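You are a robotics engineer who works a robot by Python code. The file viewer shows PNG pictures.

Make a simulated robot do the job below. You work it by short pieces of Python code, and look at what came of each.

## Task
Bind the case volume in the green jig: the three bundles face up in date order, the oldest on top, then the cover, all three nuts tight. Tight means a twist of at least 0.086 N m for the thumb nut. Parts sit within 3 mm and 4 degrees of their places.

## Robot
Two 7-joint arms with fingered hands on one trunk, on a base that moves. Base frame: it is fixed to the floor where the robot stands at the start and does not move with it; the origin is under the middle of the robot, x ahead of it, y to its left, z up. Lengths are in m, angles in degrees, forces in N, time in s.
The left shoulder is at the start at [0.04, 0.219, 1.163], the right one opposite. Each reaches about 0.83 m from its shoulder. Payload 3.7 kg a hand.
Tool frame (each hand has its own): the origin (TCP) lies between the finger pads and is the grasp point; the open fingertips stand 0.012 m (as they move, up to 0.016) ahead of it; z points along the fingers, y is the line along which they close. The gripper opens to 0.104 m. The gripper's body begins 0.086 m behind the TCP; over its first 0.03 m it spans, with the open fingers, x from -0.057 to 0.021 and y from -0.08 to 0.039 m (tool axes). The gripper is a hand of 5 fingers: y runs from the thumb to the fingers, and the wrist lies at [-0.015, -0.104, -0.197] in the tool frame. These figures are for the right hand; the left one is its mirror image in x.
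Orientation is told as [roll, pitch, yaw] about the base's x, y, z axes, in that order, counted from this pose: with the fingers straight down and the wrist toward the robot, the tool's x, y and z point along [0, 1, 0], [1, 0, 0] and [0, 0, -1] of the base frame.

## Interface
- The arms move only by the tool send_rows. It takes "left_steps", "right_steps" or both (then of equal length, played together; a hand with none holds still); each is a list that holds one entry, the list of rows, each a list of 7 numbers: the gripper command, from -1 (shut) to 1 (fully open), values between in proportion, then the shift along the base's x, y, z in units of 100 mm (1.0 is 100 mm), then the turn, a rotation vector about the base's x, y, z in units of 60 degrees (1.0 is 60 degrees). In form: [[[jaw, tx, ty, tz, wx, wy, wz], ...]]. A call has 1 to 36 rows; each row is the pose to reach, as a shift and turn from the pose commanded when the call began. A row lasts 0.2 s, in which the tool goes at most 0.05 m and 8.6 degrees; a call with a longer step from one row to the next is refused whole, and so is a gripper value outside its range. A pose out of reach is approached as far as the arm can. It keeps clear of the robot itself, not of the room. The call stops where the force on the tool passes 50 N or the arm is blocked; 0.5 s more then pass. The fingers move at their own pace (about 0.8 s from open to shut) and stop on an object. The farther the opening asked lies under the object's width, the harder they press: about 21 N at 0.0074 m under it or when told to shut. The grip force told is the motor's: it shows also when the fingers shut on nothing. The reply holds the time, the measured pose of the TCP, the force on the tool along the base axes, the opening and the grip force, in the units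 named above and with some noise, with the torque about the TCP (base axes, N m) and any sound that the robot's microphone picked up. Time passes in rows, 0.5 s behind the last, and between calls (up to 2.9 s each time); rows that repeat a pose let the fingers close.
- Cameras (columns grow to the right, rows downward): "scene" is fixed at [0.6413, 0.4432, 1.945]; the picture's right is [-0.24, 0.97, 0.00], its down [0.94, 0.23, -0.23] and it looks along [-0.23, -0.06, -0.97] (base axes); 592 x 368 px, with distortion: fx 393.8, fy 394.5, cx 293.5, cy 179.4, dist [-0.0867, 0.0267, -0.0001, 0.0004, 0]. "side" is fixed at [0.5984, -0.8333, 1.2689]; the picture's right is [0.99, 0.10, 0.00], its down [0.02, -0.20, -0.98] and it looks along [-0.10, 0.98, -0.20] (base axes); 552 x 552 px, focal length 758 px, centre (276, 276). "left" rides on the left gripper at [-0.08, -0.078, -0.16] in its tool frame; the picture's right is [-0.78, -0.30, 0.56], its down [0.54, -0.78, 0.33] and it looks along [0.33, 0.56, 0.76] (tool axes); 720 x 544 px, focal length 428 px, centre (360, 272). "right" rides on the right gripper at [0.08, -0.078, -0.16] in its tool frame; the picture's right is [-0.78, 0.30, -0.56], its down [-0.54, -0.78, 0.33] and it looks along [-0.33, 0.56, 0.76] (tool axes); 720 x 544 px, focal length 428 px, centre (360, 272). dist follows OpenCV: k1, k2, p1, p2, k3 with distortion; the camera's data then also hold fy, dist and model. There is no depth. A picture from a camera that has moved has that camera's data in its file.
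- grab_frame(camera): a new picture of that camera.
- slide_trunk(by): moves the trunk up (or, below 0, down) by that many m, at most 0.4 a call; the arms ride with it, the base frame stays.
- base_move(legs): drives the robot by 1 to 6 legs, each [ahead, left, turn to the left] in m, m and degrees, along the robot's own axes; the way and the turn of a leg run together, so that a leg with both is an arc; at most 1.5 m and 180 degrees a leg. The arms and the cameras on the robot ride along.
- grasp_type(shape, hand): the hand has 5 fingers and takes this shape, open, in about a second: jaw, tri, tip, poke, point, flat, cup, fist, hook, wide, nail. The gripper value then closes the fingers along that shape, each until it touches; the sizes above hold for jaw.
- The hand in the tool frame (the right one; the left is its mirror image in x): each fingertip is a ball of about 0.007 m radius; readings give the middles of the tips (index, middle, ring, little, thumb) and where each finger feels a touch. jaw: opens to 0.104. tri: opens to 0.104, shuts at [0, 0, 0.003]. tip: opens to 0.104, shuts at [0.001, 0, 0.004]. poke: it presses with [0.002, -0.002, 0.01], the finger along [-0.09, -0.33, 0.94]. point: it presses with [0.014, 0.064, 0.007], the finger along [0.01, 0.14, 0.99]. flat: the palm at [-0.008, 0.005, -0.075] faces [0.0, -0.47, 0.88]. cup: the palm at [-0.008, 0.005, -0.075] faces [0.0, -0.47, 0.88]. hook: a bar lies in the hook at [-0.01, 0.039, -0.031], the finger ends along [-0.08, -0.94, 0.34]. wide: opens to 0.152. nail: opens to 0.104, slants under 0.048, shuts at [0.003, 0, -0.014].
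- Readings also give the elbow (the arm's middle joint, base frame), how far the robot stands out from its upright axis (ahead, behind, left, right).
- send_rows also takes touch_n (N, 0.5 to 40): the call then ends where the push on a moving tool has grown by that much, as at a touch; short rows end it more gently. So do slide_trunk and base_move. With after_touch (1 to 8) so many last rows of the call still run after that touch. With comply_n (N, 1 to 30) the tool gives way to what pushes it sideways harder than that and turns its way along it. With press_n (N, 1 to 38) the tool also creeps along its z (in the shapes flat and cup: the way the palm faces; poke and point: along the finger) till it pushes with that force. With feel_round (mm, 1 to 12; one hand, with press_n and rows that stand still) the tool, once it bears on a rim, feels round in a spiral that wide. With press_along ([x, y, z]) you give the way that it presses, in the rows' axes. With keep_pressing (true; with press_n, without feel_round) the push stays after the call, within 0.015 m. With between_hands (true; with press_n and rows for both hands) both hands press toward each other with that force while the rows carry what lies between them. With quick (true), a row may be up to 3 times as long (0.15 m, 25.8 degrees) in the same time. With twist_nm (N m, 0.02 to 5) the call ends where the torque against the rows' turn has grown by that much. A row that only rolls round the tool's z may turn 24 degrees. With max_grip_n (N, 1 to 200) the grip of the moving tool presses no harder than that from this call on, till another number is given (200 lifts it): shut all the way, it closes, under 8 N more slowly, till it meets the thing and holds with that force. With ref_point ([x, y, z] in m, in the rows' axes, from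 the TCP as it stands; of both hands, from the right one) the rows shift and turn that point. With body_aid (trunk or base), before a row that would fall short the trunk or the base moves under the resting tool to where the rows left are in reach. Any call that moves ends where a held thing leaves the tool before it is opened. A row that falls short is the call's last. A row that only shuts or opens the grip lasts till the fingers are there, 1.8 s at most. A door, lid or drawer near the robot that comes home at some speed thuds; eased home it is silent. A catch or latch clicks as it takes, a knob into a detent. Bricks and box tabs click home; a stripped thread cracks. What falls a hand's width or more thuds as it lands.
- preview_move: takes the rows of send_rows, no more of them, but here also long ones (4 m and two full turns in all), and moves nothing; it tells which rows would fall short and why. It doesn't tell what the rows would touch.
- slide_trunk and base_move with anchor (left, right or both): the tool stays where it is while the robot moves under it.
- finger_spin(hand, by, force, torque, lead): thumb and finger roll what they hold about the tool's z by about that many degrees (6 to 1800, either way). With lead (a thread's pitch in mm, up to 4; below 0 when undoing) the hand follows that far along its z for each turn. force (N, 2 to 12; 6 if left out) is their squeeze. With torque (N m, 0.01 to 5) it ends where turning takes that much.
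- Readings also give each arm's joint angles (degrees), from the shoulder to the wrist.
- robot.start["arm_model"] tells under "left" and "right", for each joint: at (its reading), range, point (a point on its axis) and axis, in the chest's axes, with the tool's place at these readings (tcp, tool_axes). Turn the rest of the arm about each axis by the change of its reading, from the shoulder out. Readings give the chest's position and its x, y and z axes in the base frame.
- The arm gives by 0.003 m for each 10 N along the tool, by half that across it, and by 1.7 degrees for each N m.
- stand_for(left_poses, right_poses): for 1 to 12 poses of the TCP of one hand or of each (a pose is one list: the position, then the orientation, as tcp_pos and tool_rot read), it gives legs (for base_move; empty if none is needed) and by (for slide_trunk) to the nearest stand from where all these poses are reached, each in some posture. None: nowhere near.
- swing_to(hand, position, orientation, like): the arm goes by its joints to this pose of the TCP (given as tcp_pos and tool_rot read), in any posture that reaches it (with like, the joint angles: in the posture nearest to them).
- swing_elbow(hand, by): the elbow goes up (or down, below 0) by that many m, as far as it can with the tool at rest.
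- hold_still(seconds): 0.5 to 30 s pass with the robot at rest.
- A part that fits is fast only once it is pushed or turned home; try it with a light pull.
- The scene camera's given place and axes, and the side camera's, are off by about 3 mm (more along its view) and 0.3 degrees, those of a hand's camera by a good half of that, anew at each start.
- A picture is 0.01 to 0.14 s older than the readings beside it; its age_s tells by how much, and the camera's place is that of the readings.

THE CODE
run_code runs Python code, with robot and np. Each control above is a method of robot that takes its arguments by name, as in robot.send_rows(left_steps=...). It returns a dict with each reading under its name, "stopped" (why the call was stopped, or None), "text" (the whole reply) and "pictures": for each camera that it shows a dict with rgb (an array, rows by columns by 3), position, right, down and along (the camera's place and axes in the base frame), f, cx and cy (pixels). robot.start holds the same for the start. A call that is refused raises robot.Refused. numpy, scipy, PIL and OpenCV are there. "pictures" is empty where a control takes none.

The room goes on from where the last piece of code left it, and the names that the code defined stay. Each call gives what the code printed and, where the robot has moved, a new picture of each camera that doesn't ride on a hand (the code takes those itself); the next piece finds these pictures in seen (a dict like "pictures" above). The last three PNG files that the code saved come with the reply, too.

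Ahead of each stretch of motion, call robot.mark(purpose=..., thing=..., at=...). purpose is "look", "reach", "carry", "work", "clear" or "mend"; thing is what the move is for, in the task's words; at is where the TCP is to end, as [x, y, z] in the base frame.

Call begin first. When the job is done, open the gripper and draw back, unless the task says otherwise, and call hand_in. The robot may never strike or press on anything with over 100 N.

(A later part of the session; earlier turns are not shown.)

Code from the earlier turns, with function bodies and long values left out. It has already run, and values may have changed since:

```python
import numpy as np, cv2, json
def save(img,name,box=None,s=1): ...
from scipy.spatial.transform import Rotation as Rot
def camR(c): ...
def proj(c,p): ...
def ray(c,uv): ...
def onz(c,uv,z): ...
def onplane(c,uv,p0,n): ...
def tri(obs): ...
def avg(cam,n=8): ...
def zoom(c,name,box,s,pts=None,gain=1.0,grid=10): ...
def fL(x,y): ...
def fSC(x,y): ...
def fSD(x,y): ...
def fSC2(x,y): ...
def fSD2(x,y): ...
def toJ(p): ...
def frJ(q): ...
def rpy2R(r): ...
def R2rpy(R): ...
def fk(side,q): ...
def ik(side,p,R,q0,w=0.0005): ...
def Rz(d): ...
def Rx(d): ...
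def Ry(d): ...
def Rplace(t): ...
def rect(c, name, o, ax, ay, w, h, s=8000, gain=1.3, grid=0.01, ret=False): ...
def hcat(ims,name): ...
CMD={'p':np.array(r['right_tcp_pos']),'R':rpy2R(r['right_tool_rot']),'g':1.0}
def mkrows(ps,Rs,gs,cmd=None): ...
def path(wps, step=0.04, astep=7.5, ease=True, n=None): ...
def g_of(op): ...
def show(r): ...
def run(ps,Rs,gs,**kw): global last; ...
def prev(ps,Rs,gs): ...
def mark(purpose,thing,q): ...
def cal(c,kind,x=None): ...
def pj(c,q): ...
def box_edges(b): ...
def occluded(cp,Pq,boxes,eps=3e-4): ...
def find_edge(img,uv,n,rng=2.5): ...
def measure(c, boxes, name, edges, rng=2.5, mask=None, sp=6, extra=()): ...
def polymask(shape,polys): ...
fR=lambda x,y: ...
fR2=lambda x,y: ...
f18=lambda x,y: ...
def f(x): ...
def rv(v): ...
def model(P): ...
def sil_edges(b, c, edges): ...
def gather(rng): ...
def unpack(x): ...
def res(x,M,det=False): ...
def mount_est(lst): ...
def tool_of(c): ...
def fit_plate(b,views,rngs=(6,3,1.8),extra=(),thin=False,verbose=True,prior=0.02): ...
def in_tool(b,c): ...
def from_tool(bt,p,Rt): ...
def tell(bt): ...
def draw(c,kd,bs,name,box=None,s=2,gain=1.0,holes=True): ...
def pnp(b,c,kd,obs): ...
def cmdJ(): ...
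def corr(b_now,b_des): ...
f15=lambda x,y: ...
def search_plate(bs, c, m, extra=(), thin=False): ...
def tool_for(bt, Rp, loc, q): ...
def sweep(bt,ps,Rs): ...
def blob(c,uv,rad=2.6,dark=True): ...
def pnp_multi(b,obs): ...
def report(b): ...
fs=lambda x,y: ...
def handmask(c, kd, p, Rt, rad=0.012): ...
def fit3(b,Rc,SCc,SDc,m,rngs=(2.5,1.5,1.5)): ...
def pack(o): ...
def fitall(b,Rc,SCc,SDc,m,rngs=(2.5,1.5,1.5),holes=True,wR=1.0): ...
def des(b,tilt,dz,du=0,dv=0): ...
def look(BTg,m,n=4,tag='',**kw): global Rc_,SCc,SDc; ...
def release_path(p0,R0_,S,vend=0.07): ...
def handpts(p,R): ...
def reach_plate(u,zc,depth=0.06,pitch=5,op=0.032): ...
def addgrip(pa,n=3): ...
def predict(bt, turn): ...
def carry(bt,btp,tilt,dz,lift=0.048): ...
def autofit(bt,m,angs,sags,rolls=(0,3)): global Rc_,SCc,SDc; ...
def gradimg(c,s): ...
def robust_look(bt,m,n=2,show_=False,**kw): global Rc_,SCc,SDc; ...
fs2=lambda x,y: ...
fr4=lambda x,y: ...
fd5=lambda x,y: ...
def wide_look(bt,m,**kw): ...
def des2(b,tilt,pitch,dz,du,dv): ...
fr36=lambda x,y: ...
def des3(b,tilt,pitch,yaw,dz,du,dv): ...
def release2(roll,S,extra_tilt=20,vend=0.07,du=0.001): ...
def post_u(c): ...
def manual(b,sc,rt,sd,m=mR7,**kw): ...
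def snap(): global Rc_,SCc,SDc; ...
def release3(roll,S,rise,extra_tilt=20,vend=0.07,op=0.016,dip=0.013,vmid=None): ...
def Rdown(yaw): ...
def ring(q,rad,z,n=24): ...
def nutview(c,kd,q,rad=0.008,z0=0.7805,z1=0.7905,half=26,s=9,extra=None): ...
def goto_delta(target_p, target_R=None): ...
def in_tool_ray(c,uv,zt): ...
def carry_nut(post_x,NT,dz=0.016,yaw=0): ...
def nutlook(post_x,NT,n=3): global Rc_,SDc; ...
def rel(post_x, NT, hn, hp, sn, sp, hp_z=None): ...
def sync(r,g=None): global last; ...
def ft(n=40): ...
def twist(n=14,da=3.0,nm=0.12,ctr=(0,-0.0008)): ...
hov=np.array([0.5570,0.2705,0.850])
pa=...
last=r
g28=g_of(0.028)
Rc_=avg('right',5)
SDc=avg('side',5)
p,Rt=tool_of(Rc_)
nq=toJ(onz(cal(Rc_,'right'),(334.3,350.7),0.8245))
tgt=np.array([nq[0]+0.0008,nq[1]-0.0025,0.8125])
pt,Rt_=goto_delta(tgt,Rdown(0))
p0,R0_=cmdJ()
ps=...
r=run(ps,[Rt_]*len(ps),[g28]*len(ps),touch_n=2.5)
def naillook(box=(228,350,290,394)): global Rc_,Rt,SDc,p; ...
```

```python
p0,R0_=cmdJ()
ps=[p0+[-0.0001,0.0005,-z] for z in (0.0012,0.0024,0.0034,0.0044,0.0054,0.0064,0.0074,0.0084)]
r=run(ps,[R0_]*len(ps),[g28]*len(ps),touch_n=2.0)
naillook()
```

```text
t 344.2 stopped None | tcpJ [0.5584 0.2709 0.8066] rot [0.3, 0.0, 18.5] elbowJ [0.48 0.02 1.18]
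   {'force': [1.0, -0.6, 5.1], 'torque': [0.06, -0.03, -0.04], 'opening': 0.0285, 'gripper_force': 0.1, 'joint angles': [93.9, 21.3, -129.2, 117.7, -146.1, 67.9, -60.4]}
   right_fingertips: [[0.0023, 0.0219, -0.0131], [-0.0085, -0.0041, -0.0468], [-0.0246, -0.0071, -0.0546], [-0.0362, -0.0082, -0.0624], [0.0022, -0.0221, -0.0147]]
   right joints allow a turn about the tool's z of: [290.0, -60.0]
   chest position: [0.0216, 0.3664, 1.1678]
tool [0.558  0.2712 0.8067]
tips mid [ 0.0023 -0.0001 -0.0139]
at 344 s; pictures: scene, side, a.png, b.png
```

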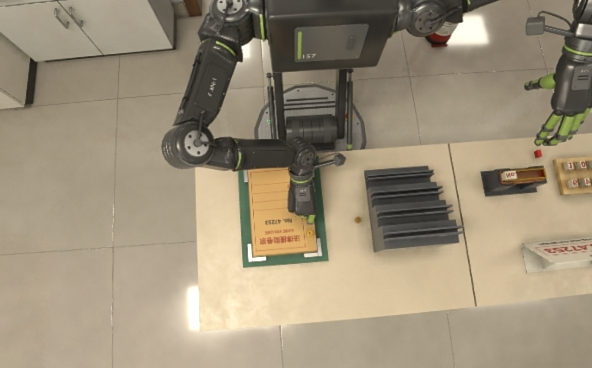

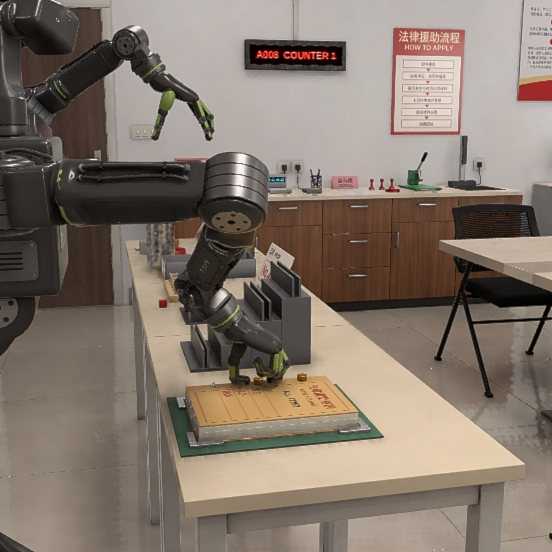

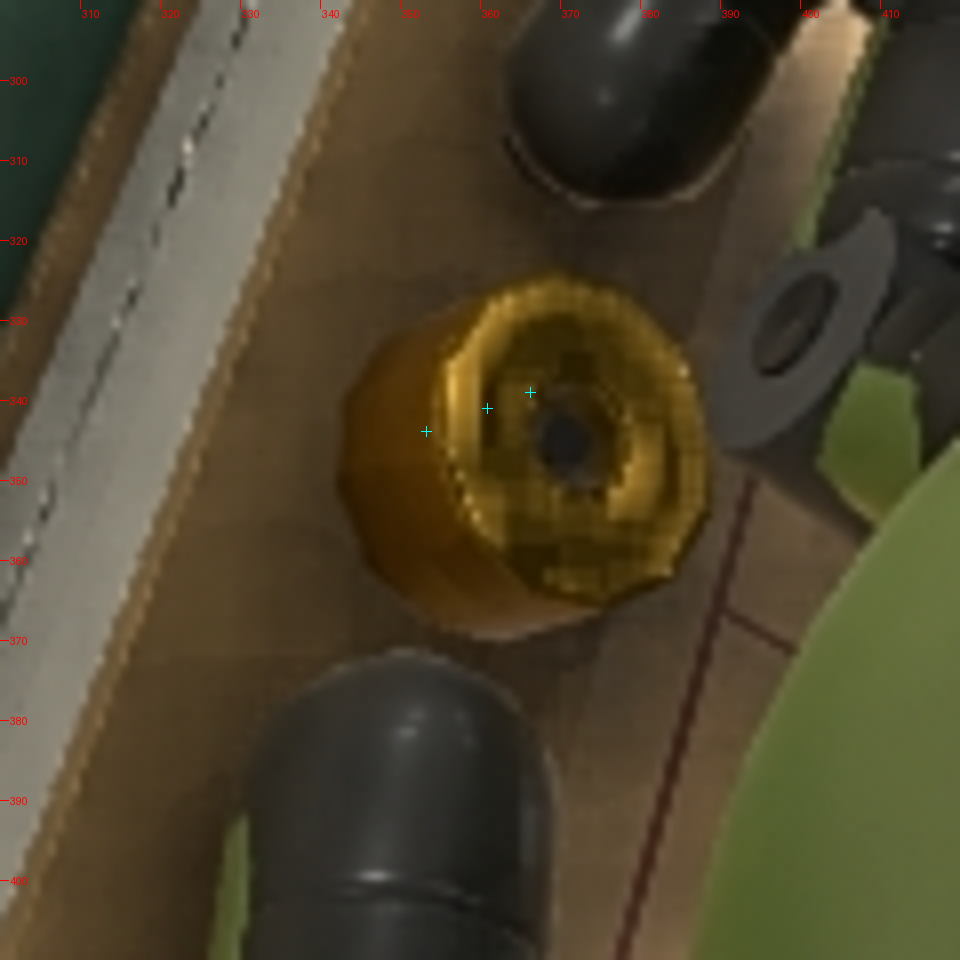

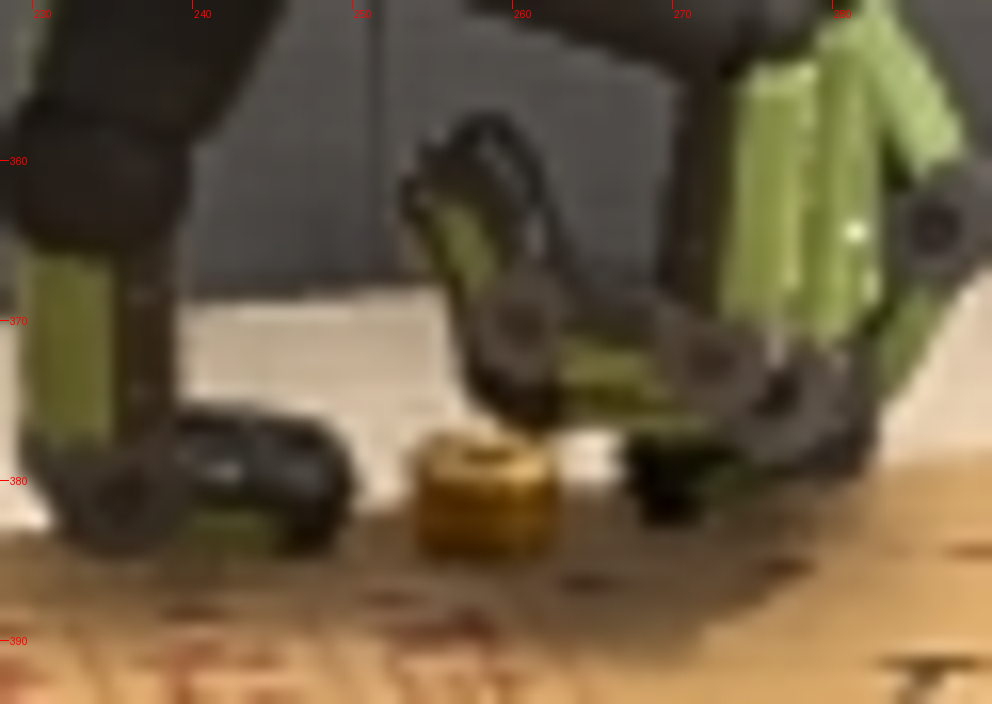

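```python
p0,R0_=cmdJ()
nt=in_tool_ray(Rc_,(371.5,345.0),-0.0162); print('nut in tool',nt, 'cmd',p0)
d=Rt@np.array([nt[0]-0.0024,nt[1]+0.0002,0]); d[2]=0; print(d)
d*=0.8
ps=[p0+[0,0,0.003],p0+d+[0,0,0.003],p0+d+[0,0,0.0025],p0+d+[0,0,0.0025]]
r=run(ps,[R0_]*len(ps),[g28]*len(ps))
naillook()
```

```text
nut in tool [-0.0008 -0.0014 -0.0162] cmd [0.559  0.2695 0.8044]
[-0.0012 -0.0032  0.    ]
t 345.2 stopped None | tcpJ [0.5575 0.267  0.807 ] rot [0.2, 0.0, 18.5] elbowJ [0.47 0.01 1.18]
   {'force': [0.5, 0.1, 2.6], 'torque': [0.04, -0.03, -0.04], 'opening': 0.0282, 'gripper_force': 0.0, 'joint angles': [94.1, 22.1, -129.5, 118.4, -146.5, 67.9, -60.5]}
   right_fingertips: [[0.0023, 0.0219, -0.0131], [-0.0085, -0.0041, -0.0468], [-0.0246, -0.0071, -0.0546], [-0.0362, -0.0082, -0.0624], [0.0022, -0.0221, -0.0147]]
   right joints allow a turn about the tool's z of: [290.0, -60.0]
   chest position: [0.0218, 0.3665, 1.1678]
tool [0.557  0.2668 0.8065]
tips mid [ 0.0023 -0.0001 -0.0139]
at 345 s; pictures: scene, side, a.png, b.png
```

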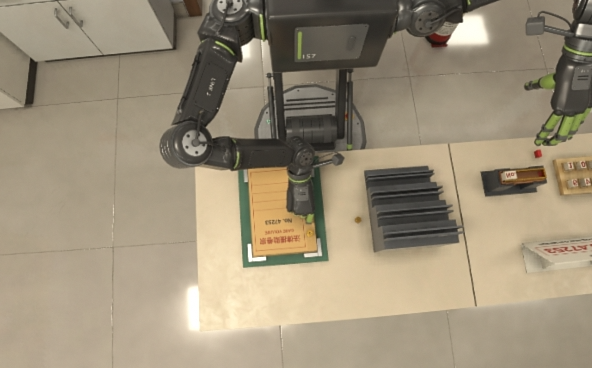

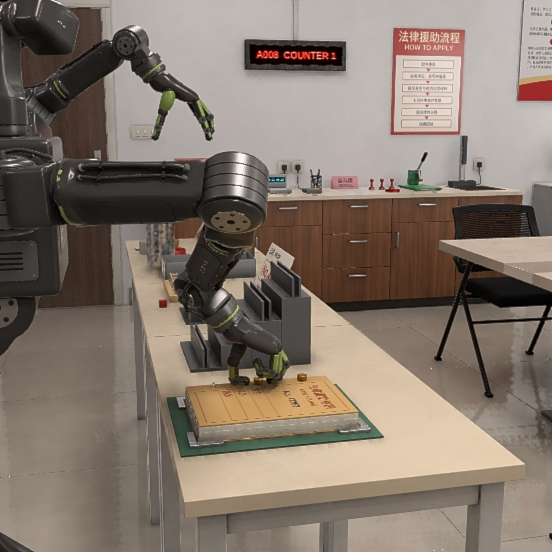

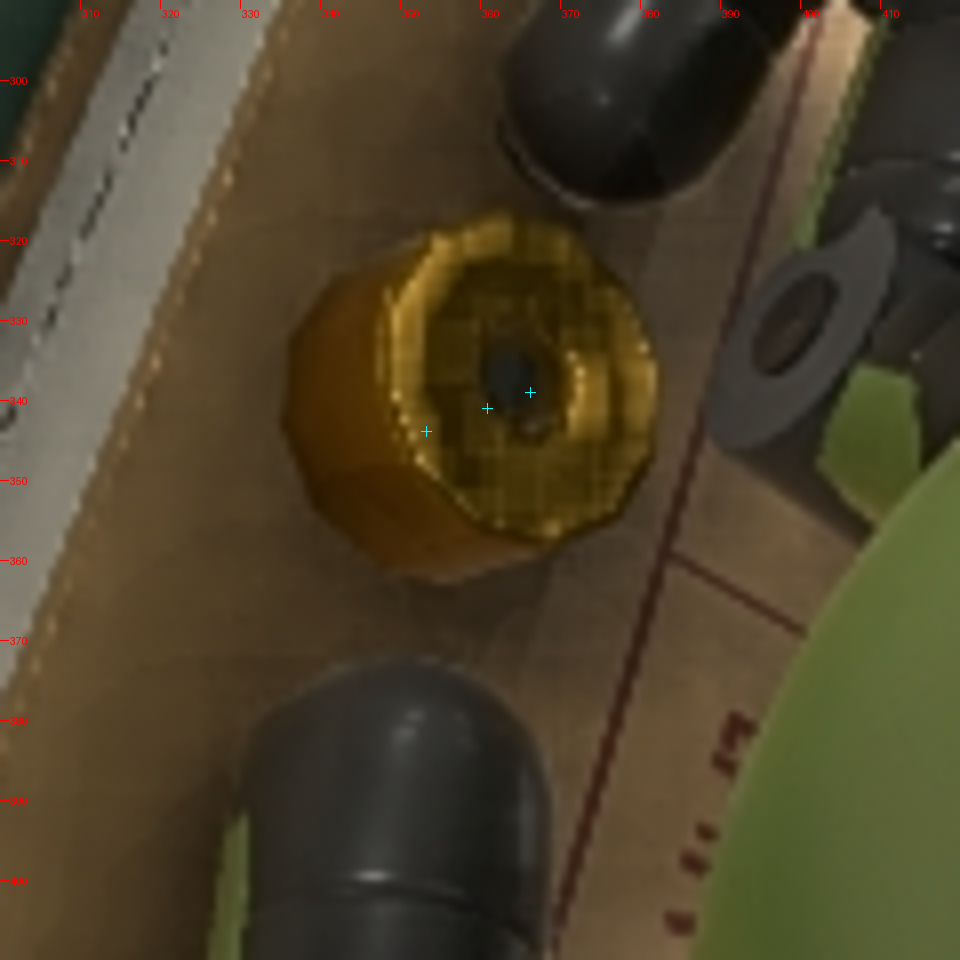

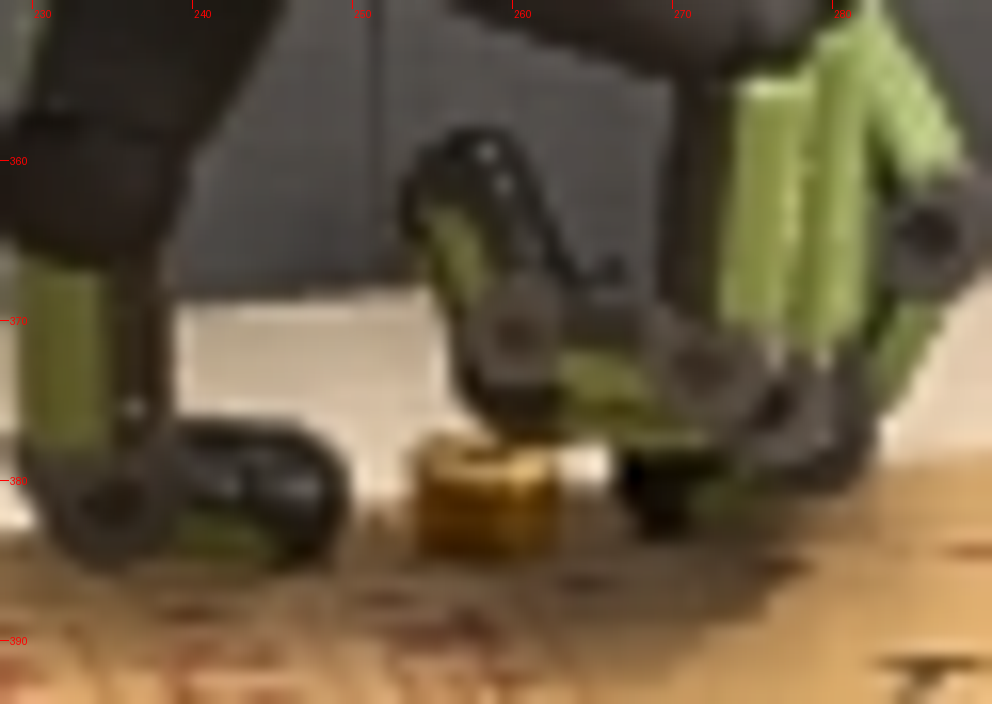

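```python
p0,R0_=cmdJ()
mark('work','second nut',p0)
r=run([p0]*3,[R0_]*3,[-1]*3,max_grip_n=10)
naillook()
```

```text
t 346.3 stopped None | tcpJ [0.5583 0.266  0.8077] rot [0.2, -0.2, 18.2] elbowJ [0.47 0.01 1.18]
   {'force': [1.3, -1.3, 3.3], 'torque': [0.03, 0.0, -0.01], 'opening': 0.0122, 'gripper_force': 0.0, 'joint angles': [94.1, 22.1, -129.4, 118.4, -146.3, 68.1, -60.4]}
   right_mean force: [1.57, -1.08, 2.75]
   right_fingertips: [[0.0029, 0.013, -0.0129], [-0.0077, -0.003, -0.0459], [-0.0246, -0.0071, -0.0546], [-0.0362, -0.0082, -0.0624], [0.0026, -0.014, -0.0151]]
   right_touch: [[0.0037, 0.0093, -0.0079], -, -, -, -]
   right joints allow a turn about the tool's z of: [290.0, -60.0]
   chest position: [0.0218, 0.3663, 1.1678]
tool [0.5573 0.2669 0.8063]
tips mid [ 0.0027 -0.0005 -0.014 ]
at 346 s; pictures: scene, side, a.png, b.png
```

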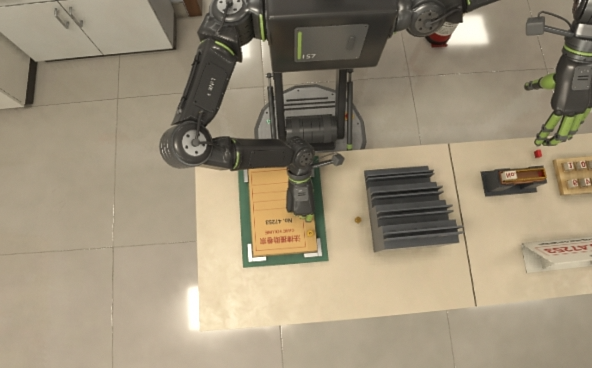

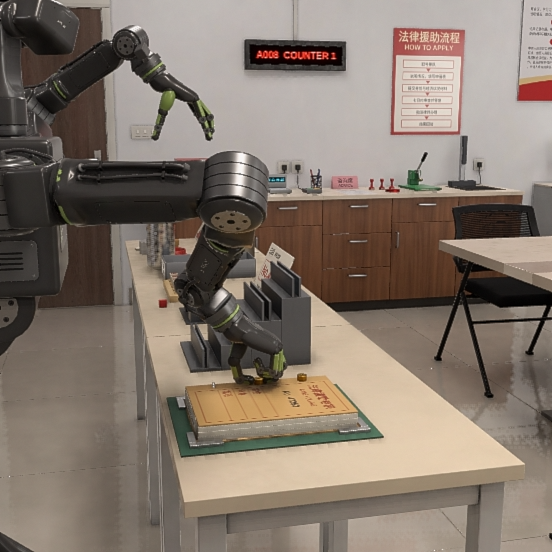

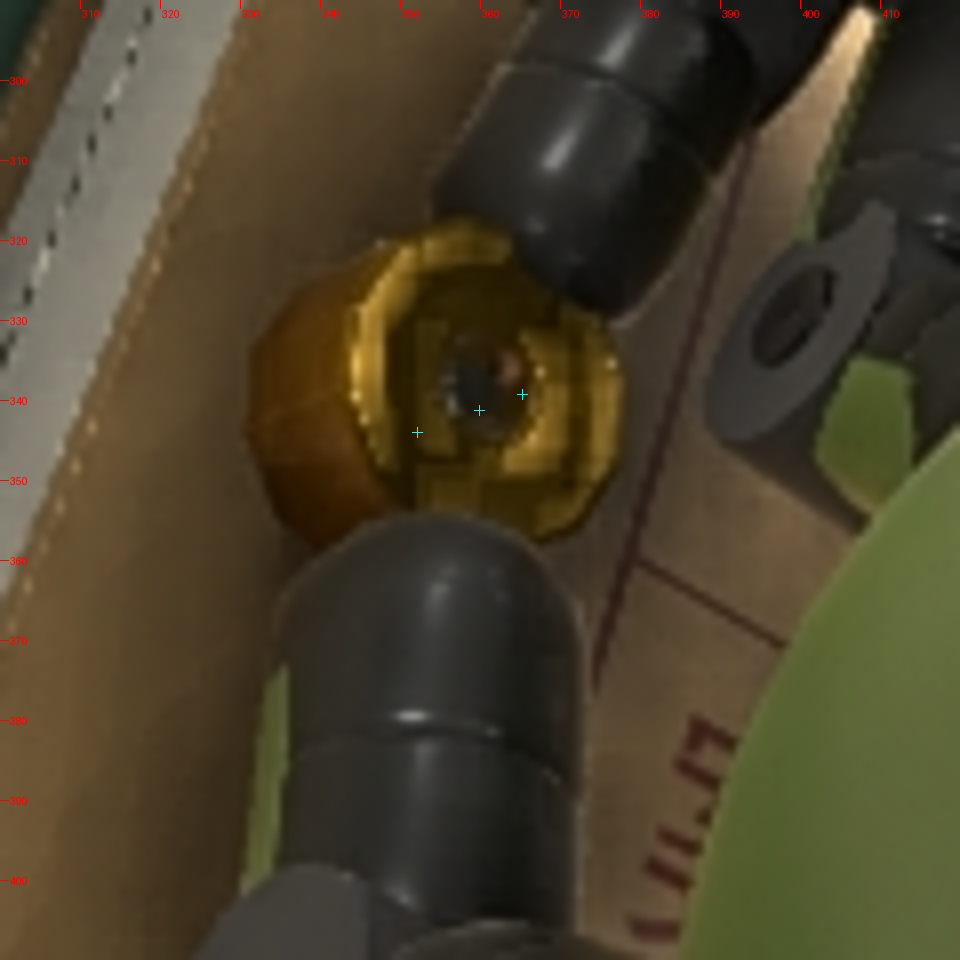

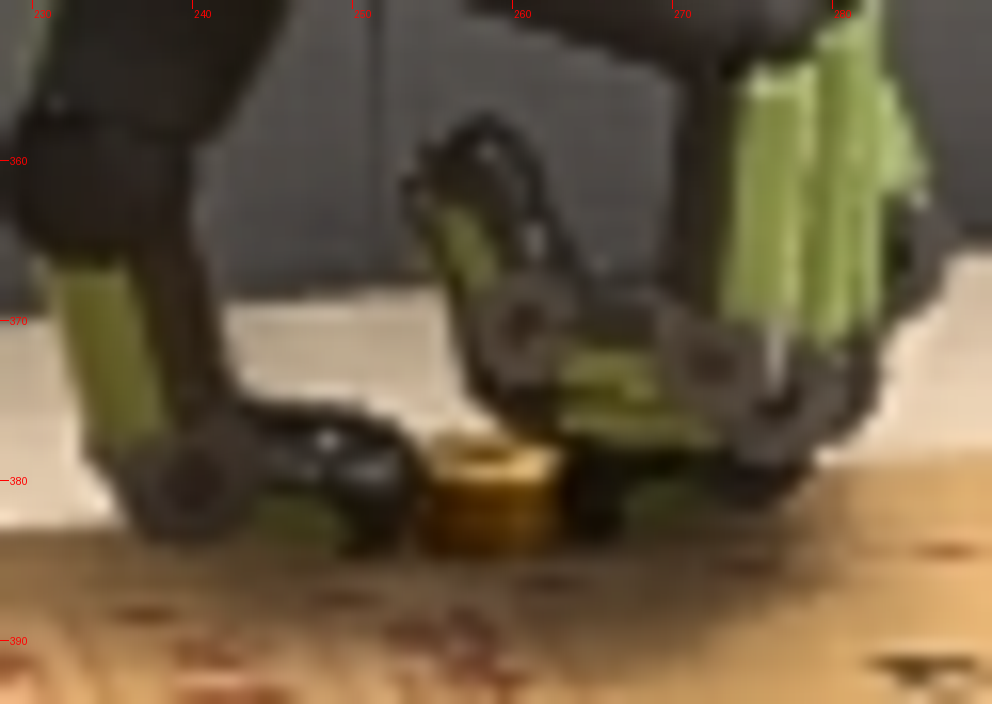

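```python
p0,R0_=cmdJ()
nt=in_tool_ray(Rc_,(360.6,338.0),-0.0163); print('nut in tool',nt)
d=Rt@np.array([nt[0]-0.0028,nt[1]+0.0004,0]); d[2]=0.0003; print(d)
r=run([p0+d*0.8]*3,[R0_]*3,[-1]*3,max_grip_n=10)
naillook()
```

```text
nut in tool [ 0.0052 -0.0013 -0.0163]
[-0.0009  0.0024  0.0003]
t 347.4 stopped None | tcpJ [0.5579 0.2687 0.8078] rot [0.1, -0.1, 18.2] elbowJ [0.47 0.01 1.18]
   {'force': [3.0, -1.7, 1.7], 'torque': [0.01, 0.03, -0.04], 'opening': 0.0119, 'gripper_force': 10.5, 'joint angles': [94.0, 21.6, -129.3, 118.3, -146.1, 68.4, -60.3]}
   right_mean force: [2.05, -1.47, 1.91]
   right_fingertips: [[0.0037, 0.0147, -0.0136], [-0.0085, -0.0037, -0.0535], [-0.0252, -0.0066, -0.0614], [-0.0362, -0.0066, -0.0665], [0.0029, -0.0121, -0.0152]]
   right_touch: [[0.0002, 0.0096, -0.0078], -, -, -, [0.0007, -0.0072, -0.0083]]
   right joints allow a turn about the tool's z of: [290.0, -60.0]
   chest position: [0.0223, 0.3662, 1.1678]
tool [0.5563 0.2685 0.8074]
tips mid [ 0.0033  0.0013 -0.0144]
at 347 s; pictures: scene, side, a.png, b.png
```

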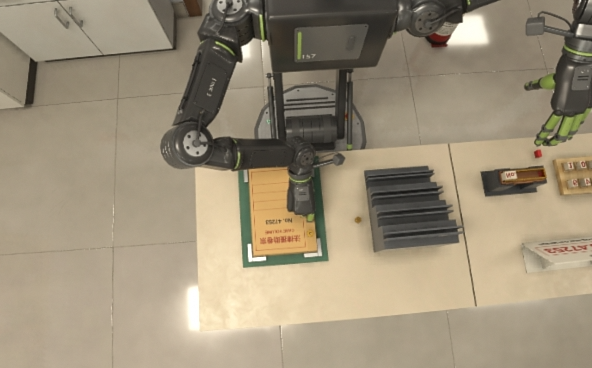

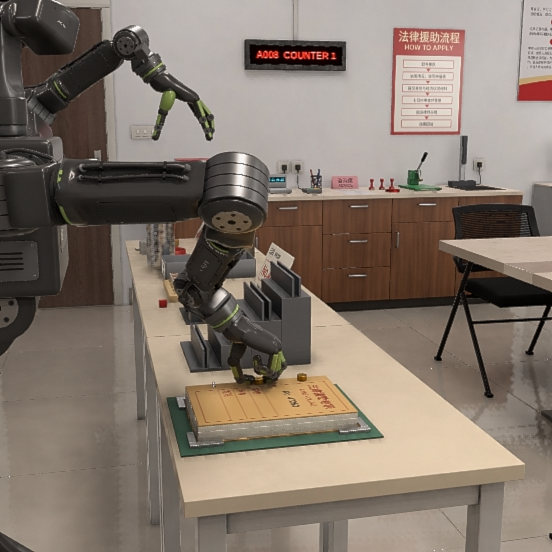

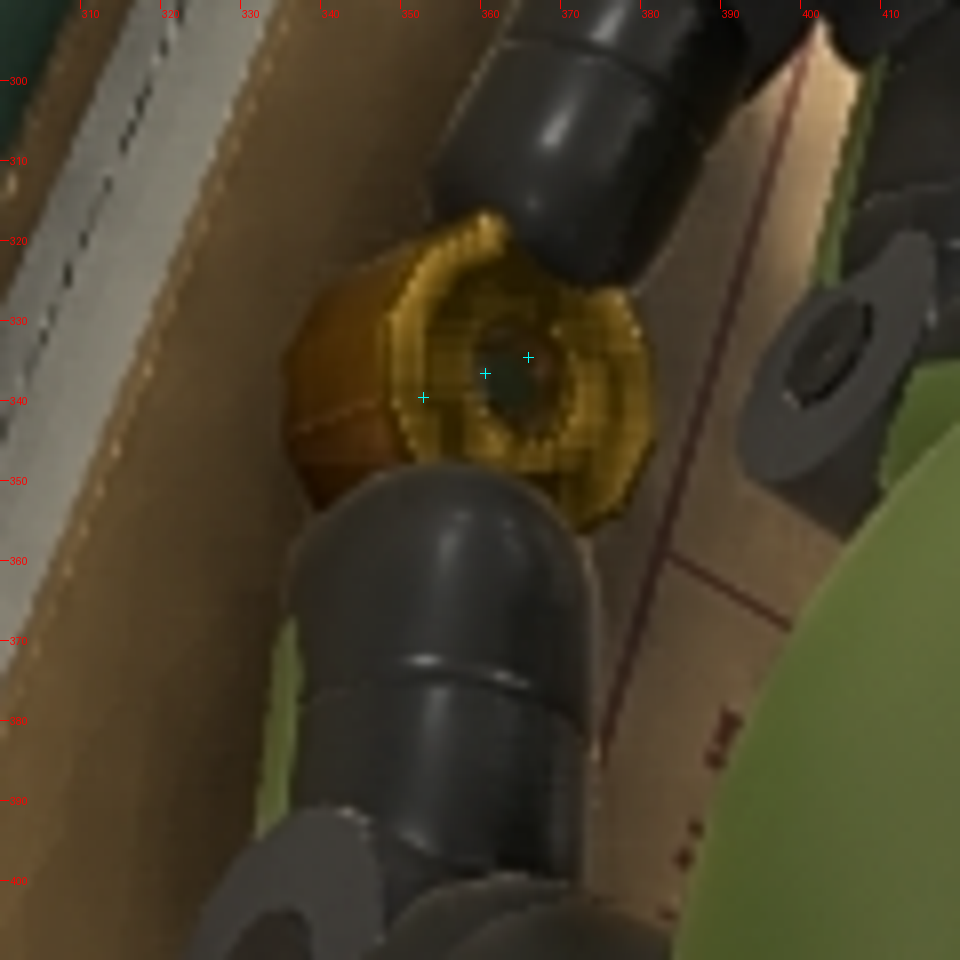

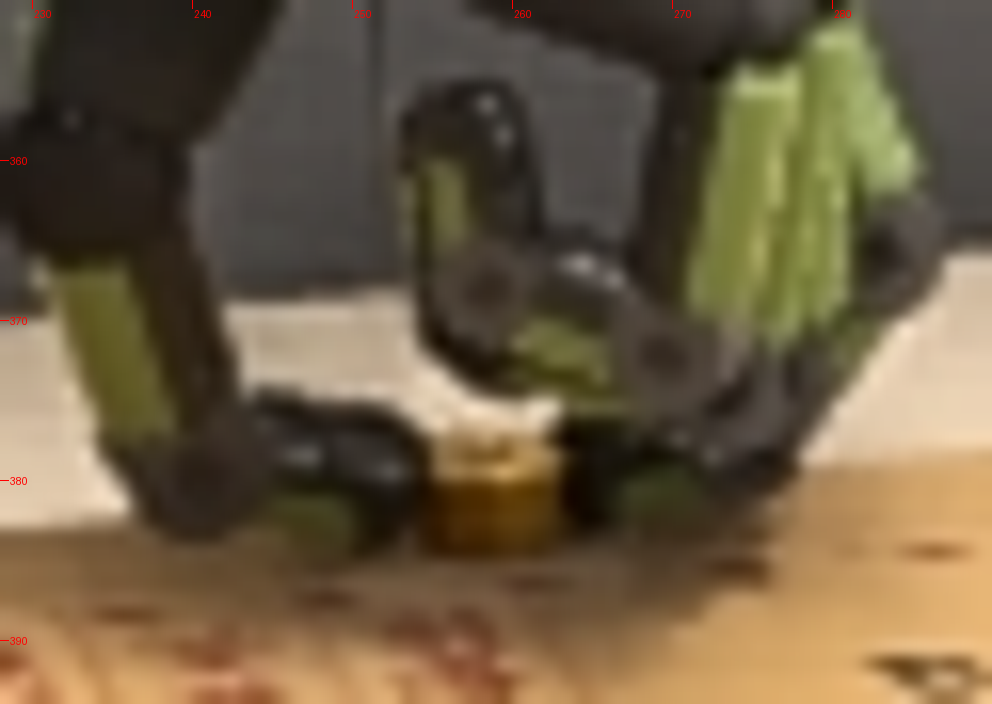

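```python
def twist(n=14,da=3.0,nm=0.12,ctr=(0,-0.0008),**kw):
    p0,R0_=cmdJ(); c=p0+R0_@[ctr[0],ctr[1],0]
    Rs=[Rot.from_euler('z',-da*(i+1),degrees=True).as_matrix()@R0_ for i in range(n)]
    ps=[c-R@[ctr[0],ctr[1],0] for R in Rs]
    return run(ps,Rs,[-1]*n,twist_nm=nm,**kw)
before=Rc_
r=twist(n=15,da=3.0,nm=0.12,ctr=(0.0031,0.0002),max_grip_n=14)
naillook()
zoom(before,'c.png',(300,290,420,410),8,gain=1.2)
```

```text
t 349.4 stopped stopped in row 6 (right hand): the torque grew by the amount asked; the commanded pose is now the measured one | tcpJ [0.5566 0.2699 0.8078] rot [-0.2, 0.0, 3.1] elbowJ [0.48 0.04 1.16]
   {'force': [2.1, 0.9, 1.2], 'torque': [0.01, 0.01, 0.06], 'opening': 0.0105, 'gripper_force': 14.5, 'joint angles': [91.2, 17.9, -125.0, 115.6, -138.7, 79.4, -51.0]}
   right_fingertips: [[0.0029, 0.0134, -0.0127], [-0.0081, -0.0026, -0.0592], [-0.0256, -0.0034, -0.0661], [-0.0367, -0.0045, -0.0701], [0.0009, -0.0127, -0.0156]]
   right_touch: [[0.0006, 0.0106, -0.0087], -, -, -, [0.0046, -0.0082, -0.0081]]
   right joints allow a turn about the tool's z of: [310.0, -80.0]
   chest position: [0.0222, 0.3667, 1.1678]
   stopped in row 6 (right hand): the torque grew by the amount asked; the commanded pose is now the measured one
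tool [0.5562 0.2699 0.8079]
tips mid [ 0.0019  0.0004 -0.0141]
at 349 s; pictures: scene, side, a.png, b.png, c.png
```

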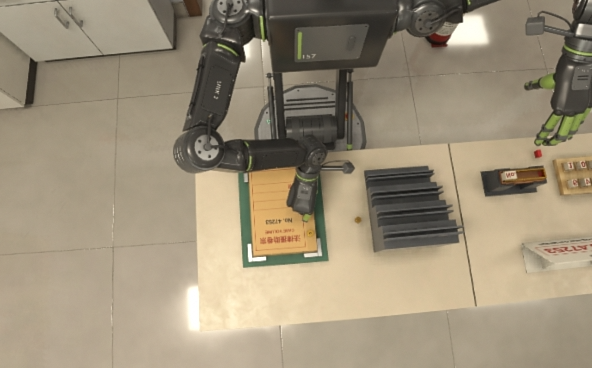

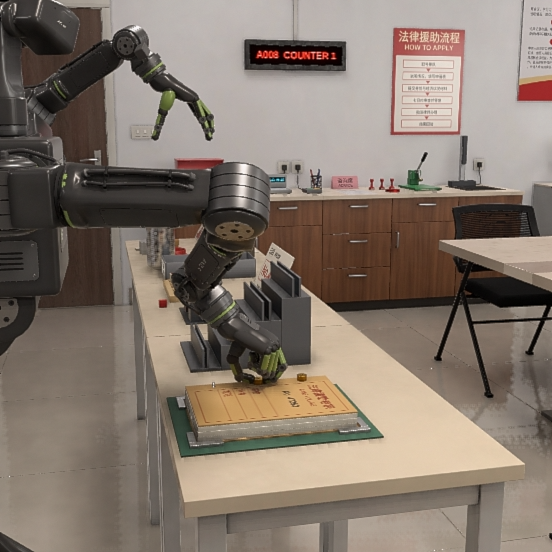

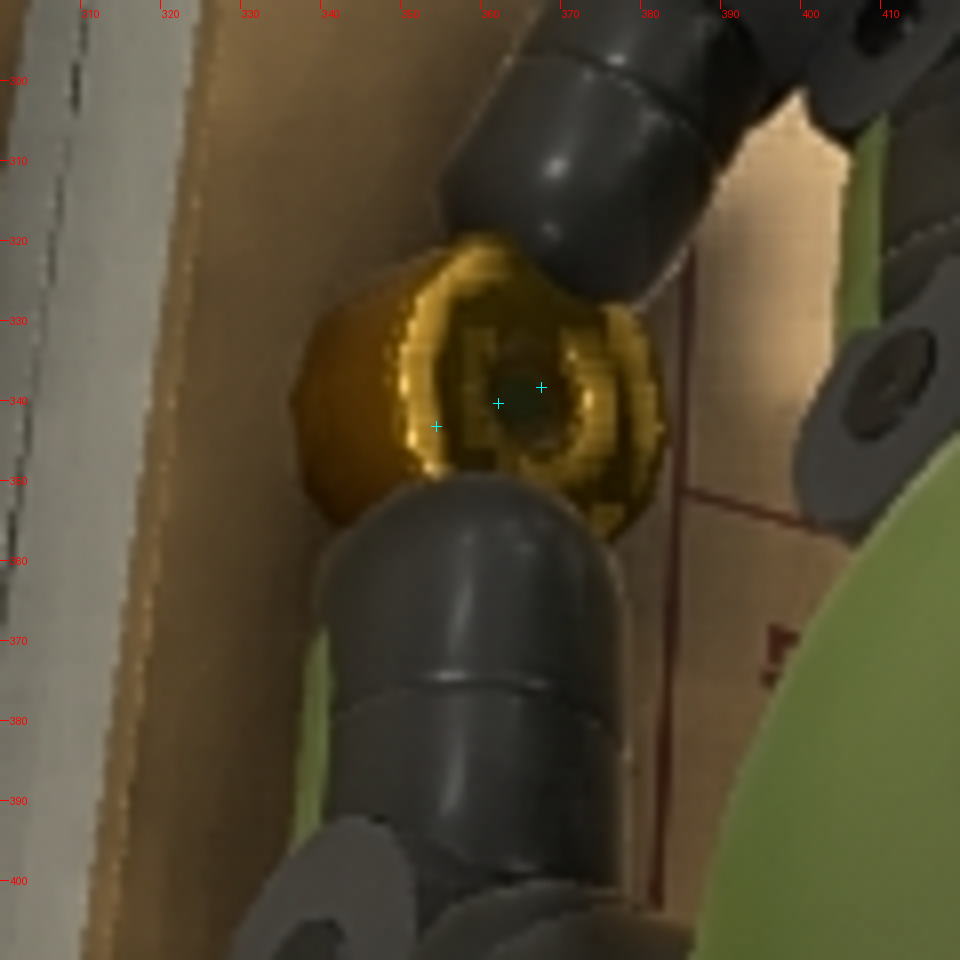

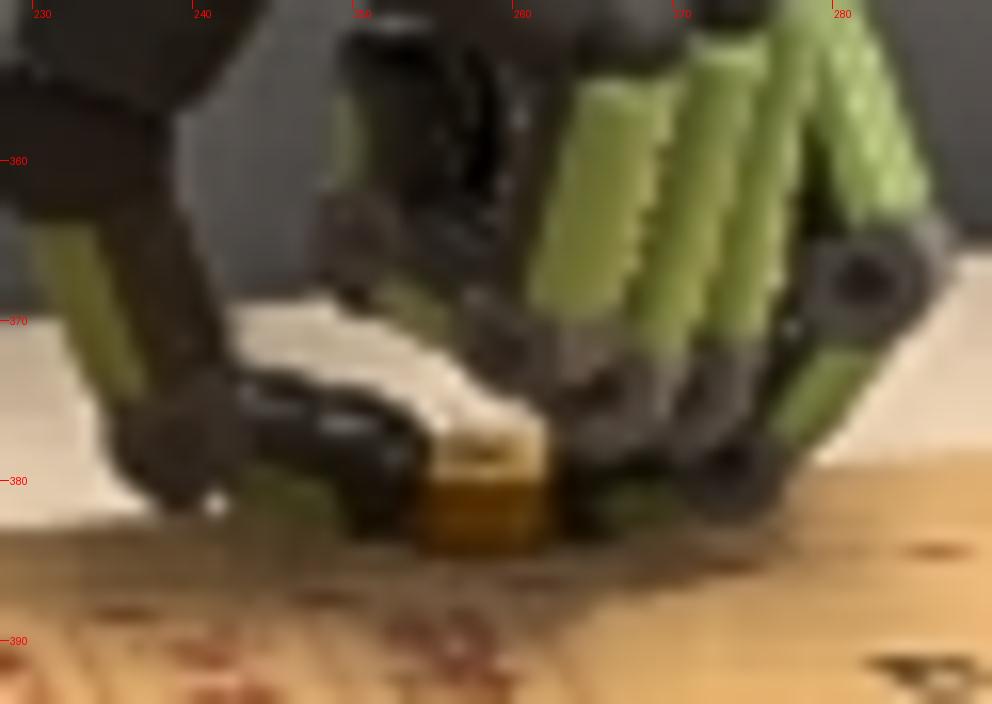

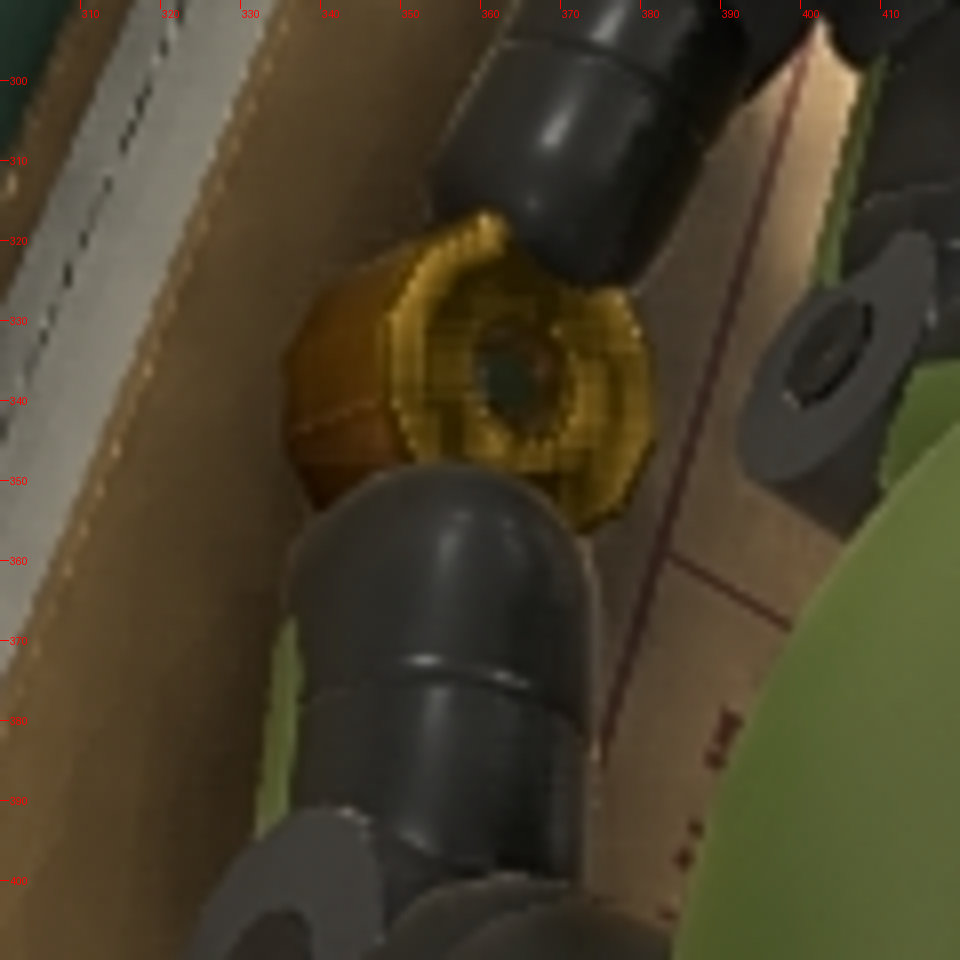

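```python
before=Rc_
r=twist(n=15,da=2.5,nm=0.07,ctr=(0.0024,-0.0002))
naillook()
```

```text
t 353.1 stopped None | tcpJ [0.5525 0.2693 0.8083] rot [-0.3, 0.0, -34.8] elbowJ [0.49 0.07 1.13]
   {'force': [0.1, -3.8, 1.0], 'torque': [0.06, -0.01, 0.1], 'opening': 0.0108, 'gripper_force': 14.1, 'joint angles': [84.4, 10.7, -115.2, 103.0, -120.3, 98.5, -28.6]}
   right_fingertips: [[0.0029, 0.0134, -0.0127], [-0.0081, -0.0026, -0.0592], [-0.0256, -0.0034, -0.0661], [-0.0367, -0.0045, -0.0701], [-0.0005, -0.0119, -0.0151]]
   right_touch: [[0.0019, 0.0092, -0.0074], -, -, -, [0.0015, -0.0074, -0.0078]]
   right joints allow a turn about the tool's z of: [240.0, -120.0]
   chest position: [0.0216, 0.3665, 1.1678]
tool [0.5538 0.2696 0.8083]
tips mid [ 0.0012  0.0007 -0.0139]
at 353 s; pictures: scene, side, a.png, b.png
```

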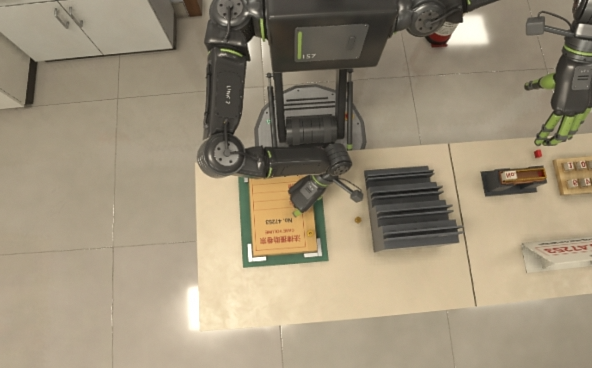

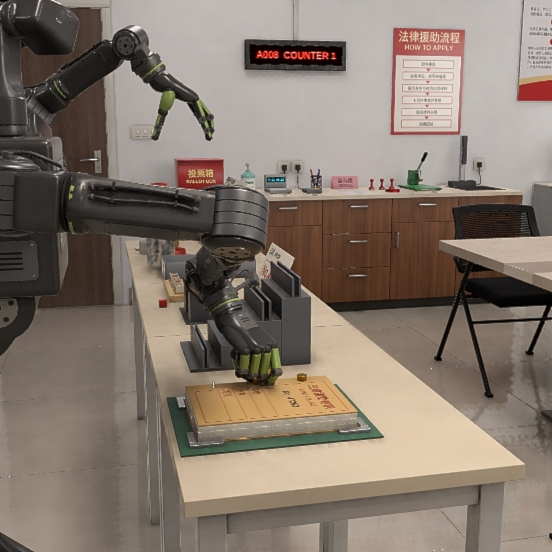

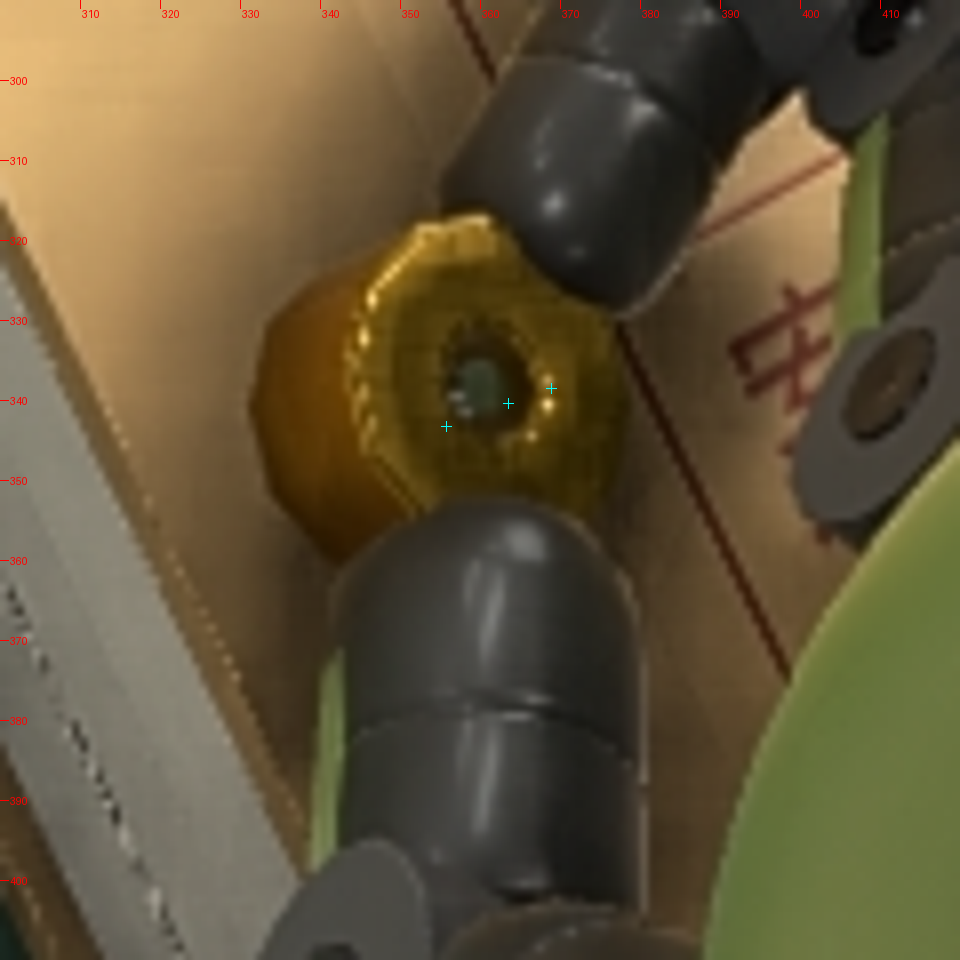

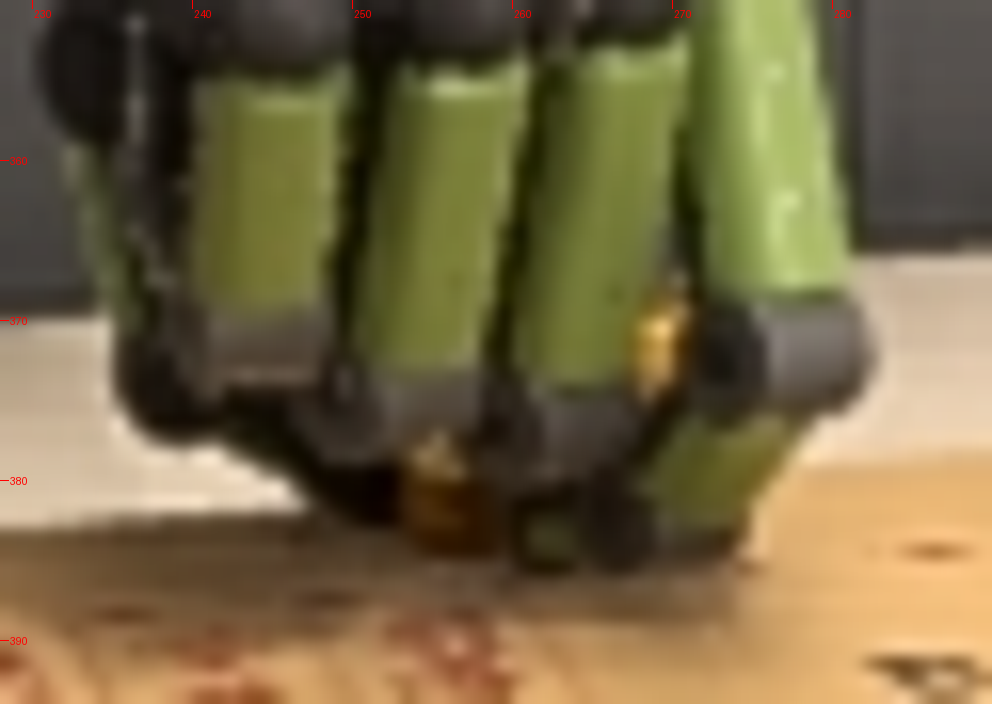

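```python
def tq(n=4,nt=None):
    global last
    T=[];F=[]
    for i in range(n):
        r=robot.hold_still(seconds=0.5); T.append(r['right_torque']); F.append(r.get('right_mean force',r['right_force']))
    last=r; T=np.array(T); F=np.array(F); print('torque z',T[:,2],'mean',T.mean(0),'force',F.mean(0),'grip',r['right_gripper_force'],r['right_opening'],r.get('right_touch'))
    if nt is not None:
        rr=CMD['R']@np.array(nt); print('about the nut axis',T[:,2].mean()-np.cross(rr,F.mean(0))[2])
nt=in_tool_ray(Rc_,(360.8,337.5),-0.0155); print(nt)
tq(4,nt)
```

```text
[ 0.0047 -0.0006 -0.0155]
torque z [0.11 0.06 0.11 0.11] mean [ 0.0225 -0.0125  0.0975] force [-1.035  -3.125   1.1125] grip 14.0 0.0108 [[0.0023, 0.009, -0.0068], None, None, None, [0.0019, -0.007, -0.0077]]
about the nut axis 0.09987042882849476
at 355 s; pictures: scene, side
```

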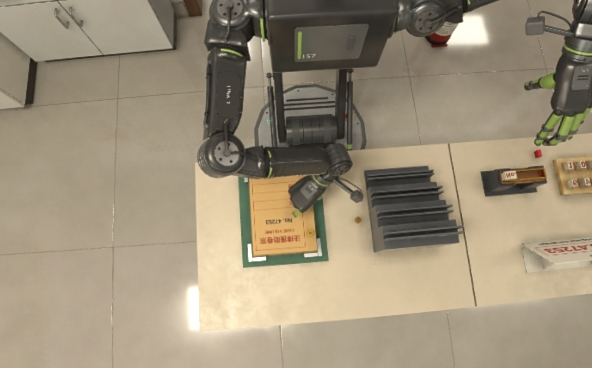

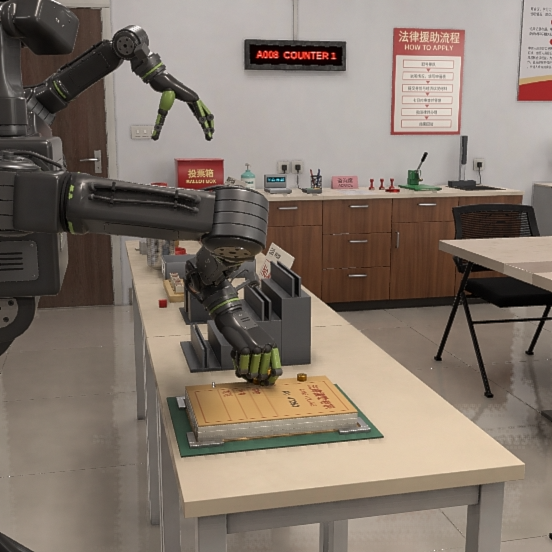

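```python
before=Rc_
p0,R0_=cmdJ(); ctr=np.array([0.0045,-0.0006,0]); c=p0+R0_@ctr; n=9
Rs=[Rot.from_euler('z',-2.5*(i+1),degrees=True).as_matrix()@R0_ for i in range(n)]
ps=[c-R@(ctr-np.array([0.0015,0,0])*min(1,(i+1)/3)) for i,R in enumerate(Rs)]
r=run(ps,Rs,[-1]*n,twist_nm=0.05,max_grip_n=20)
naillook()
zoom(SDc,'c.png',(160,355,400,465),5)
```

```text
t 357.2 stopped stopped in row 8 (right hand): the torque grew by the amount asked; the commanded pose is now the measured one | tcpJ [0.5543 0.2706 0.8083] rot [-0.4, -0.4, -51.4] elbowJ [0.49 0.09 1.11]
   {'force': [2.3, -1.5, -0.6], 'torque': [0.0, 0.01, 0.11], 'opening': 0.0101, 'gripper_force': 20.6, 'joint angles': [81.6, 8.0, -111.1, 95.0, -112.9, 104.2, -19.2]}
   right_fingertips: [[0.0026, 0.013, -0.0126], [-0.0081, -0.0026, -0.0592], [-0.0256, -0.0034, -0.0661], [-0.0367, -0.0045, -0.0701], [0.0028, -0.0122, -0.0155]]
   right_touch: [[0.0019, 0.0093, -0.0073], -, -, -, [0.0025, -0.0076, -0.0082]]
   right joints allow a turn about the tool's z of: [220.0, -130.0]
   chest position: [0.0222, 0.367, 1.1678]
   stopped in row 8 (right hand): the torque grew by the amount asked; the commanded pose is now the measured one
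tool [0.5549 0.2706 0.8081]
tips mid [ 0.0027  0.0004 -0.014 ]
at 357 s; pictures: scene, side, a.png, b.png, c.png
```

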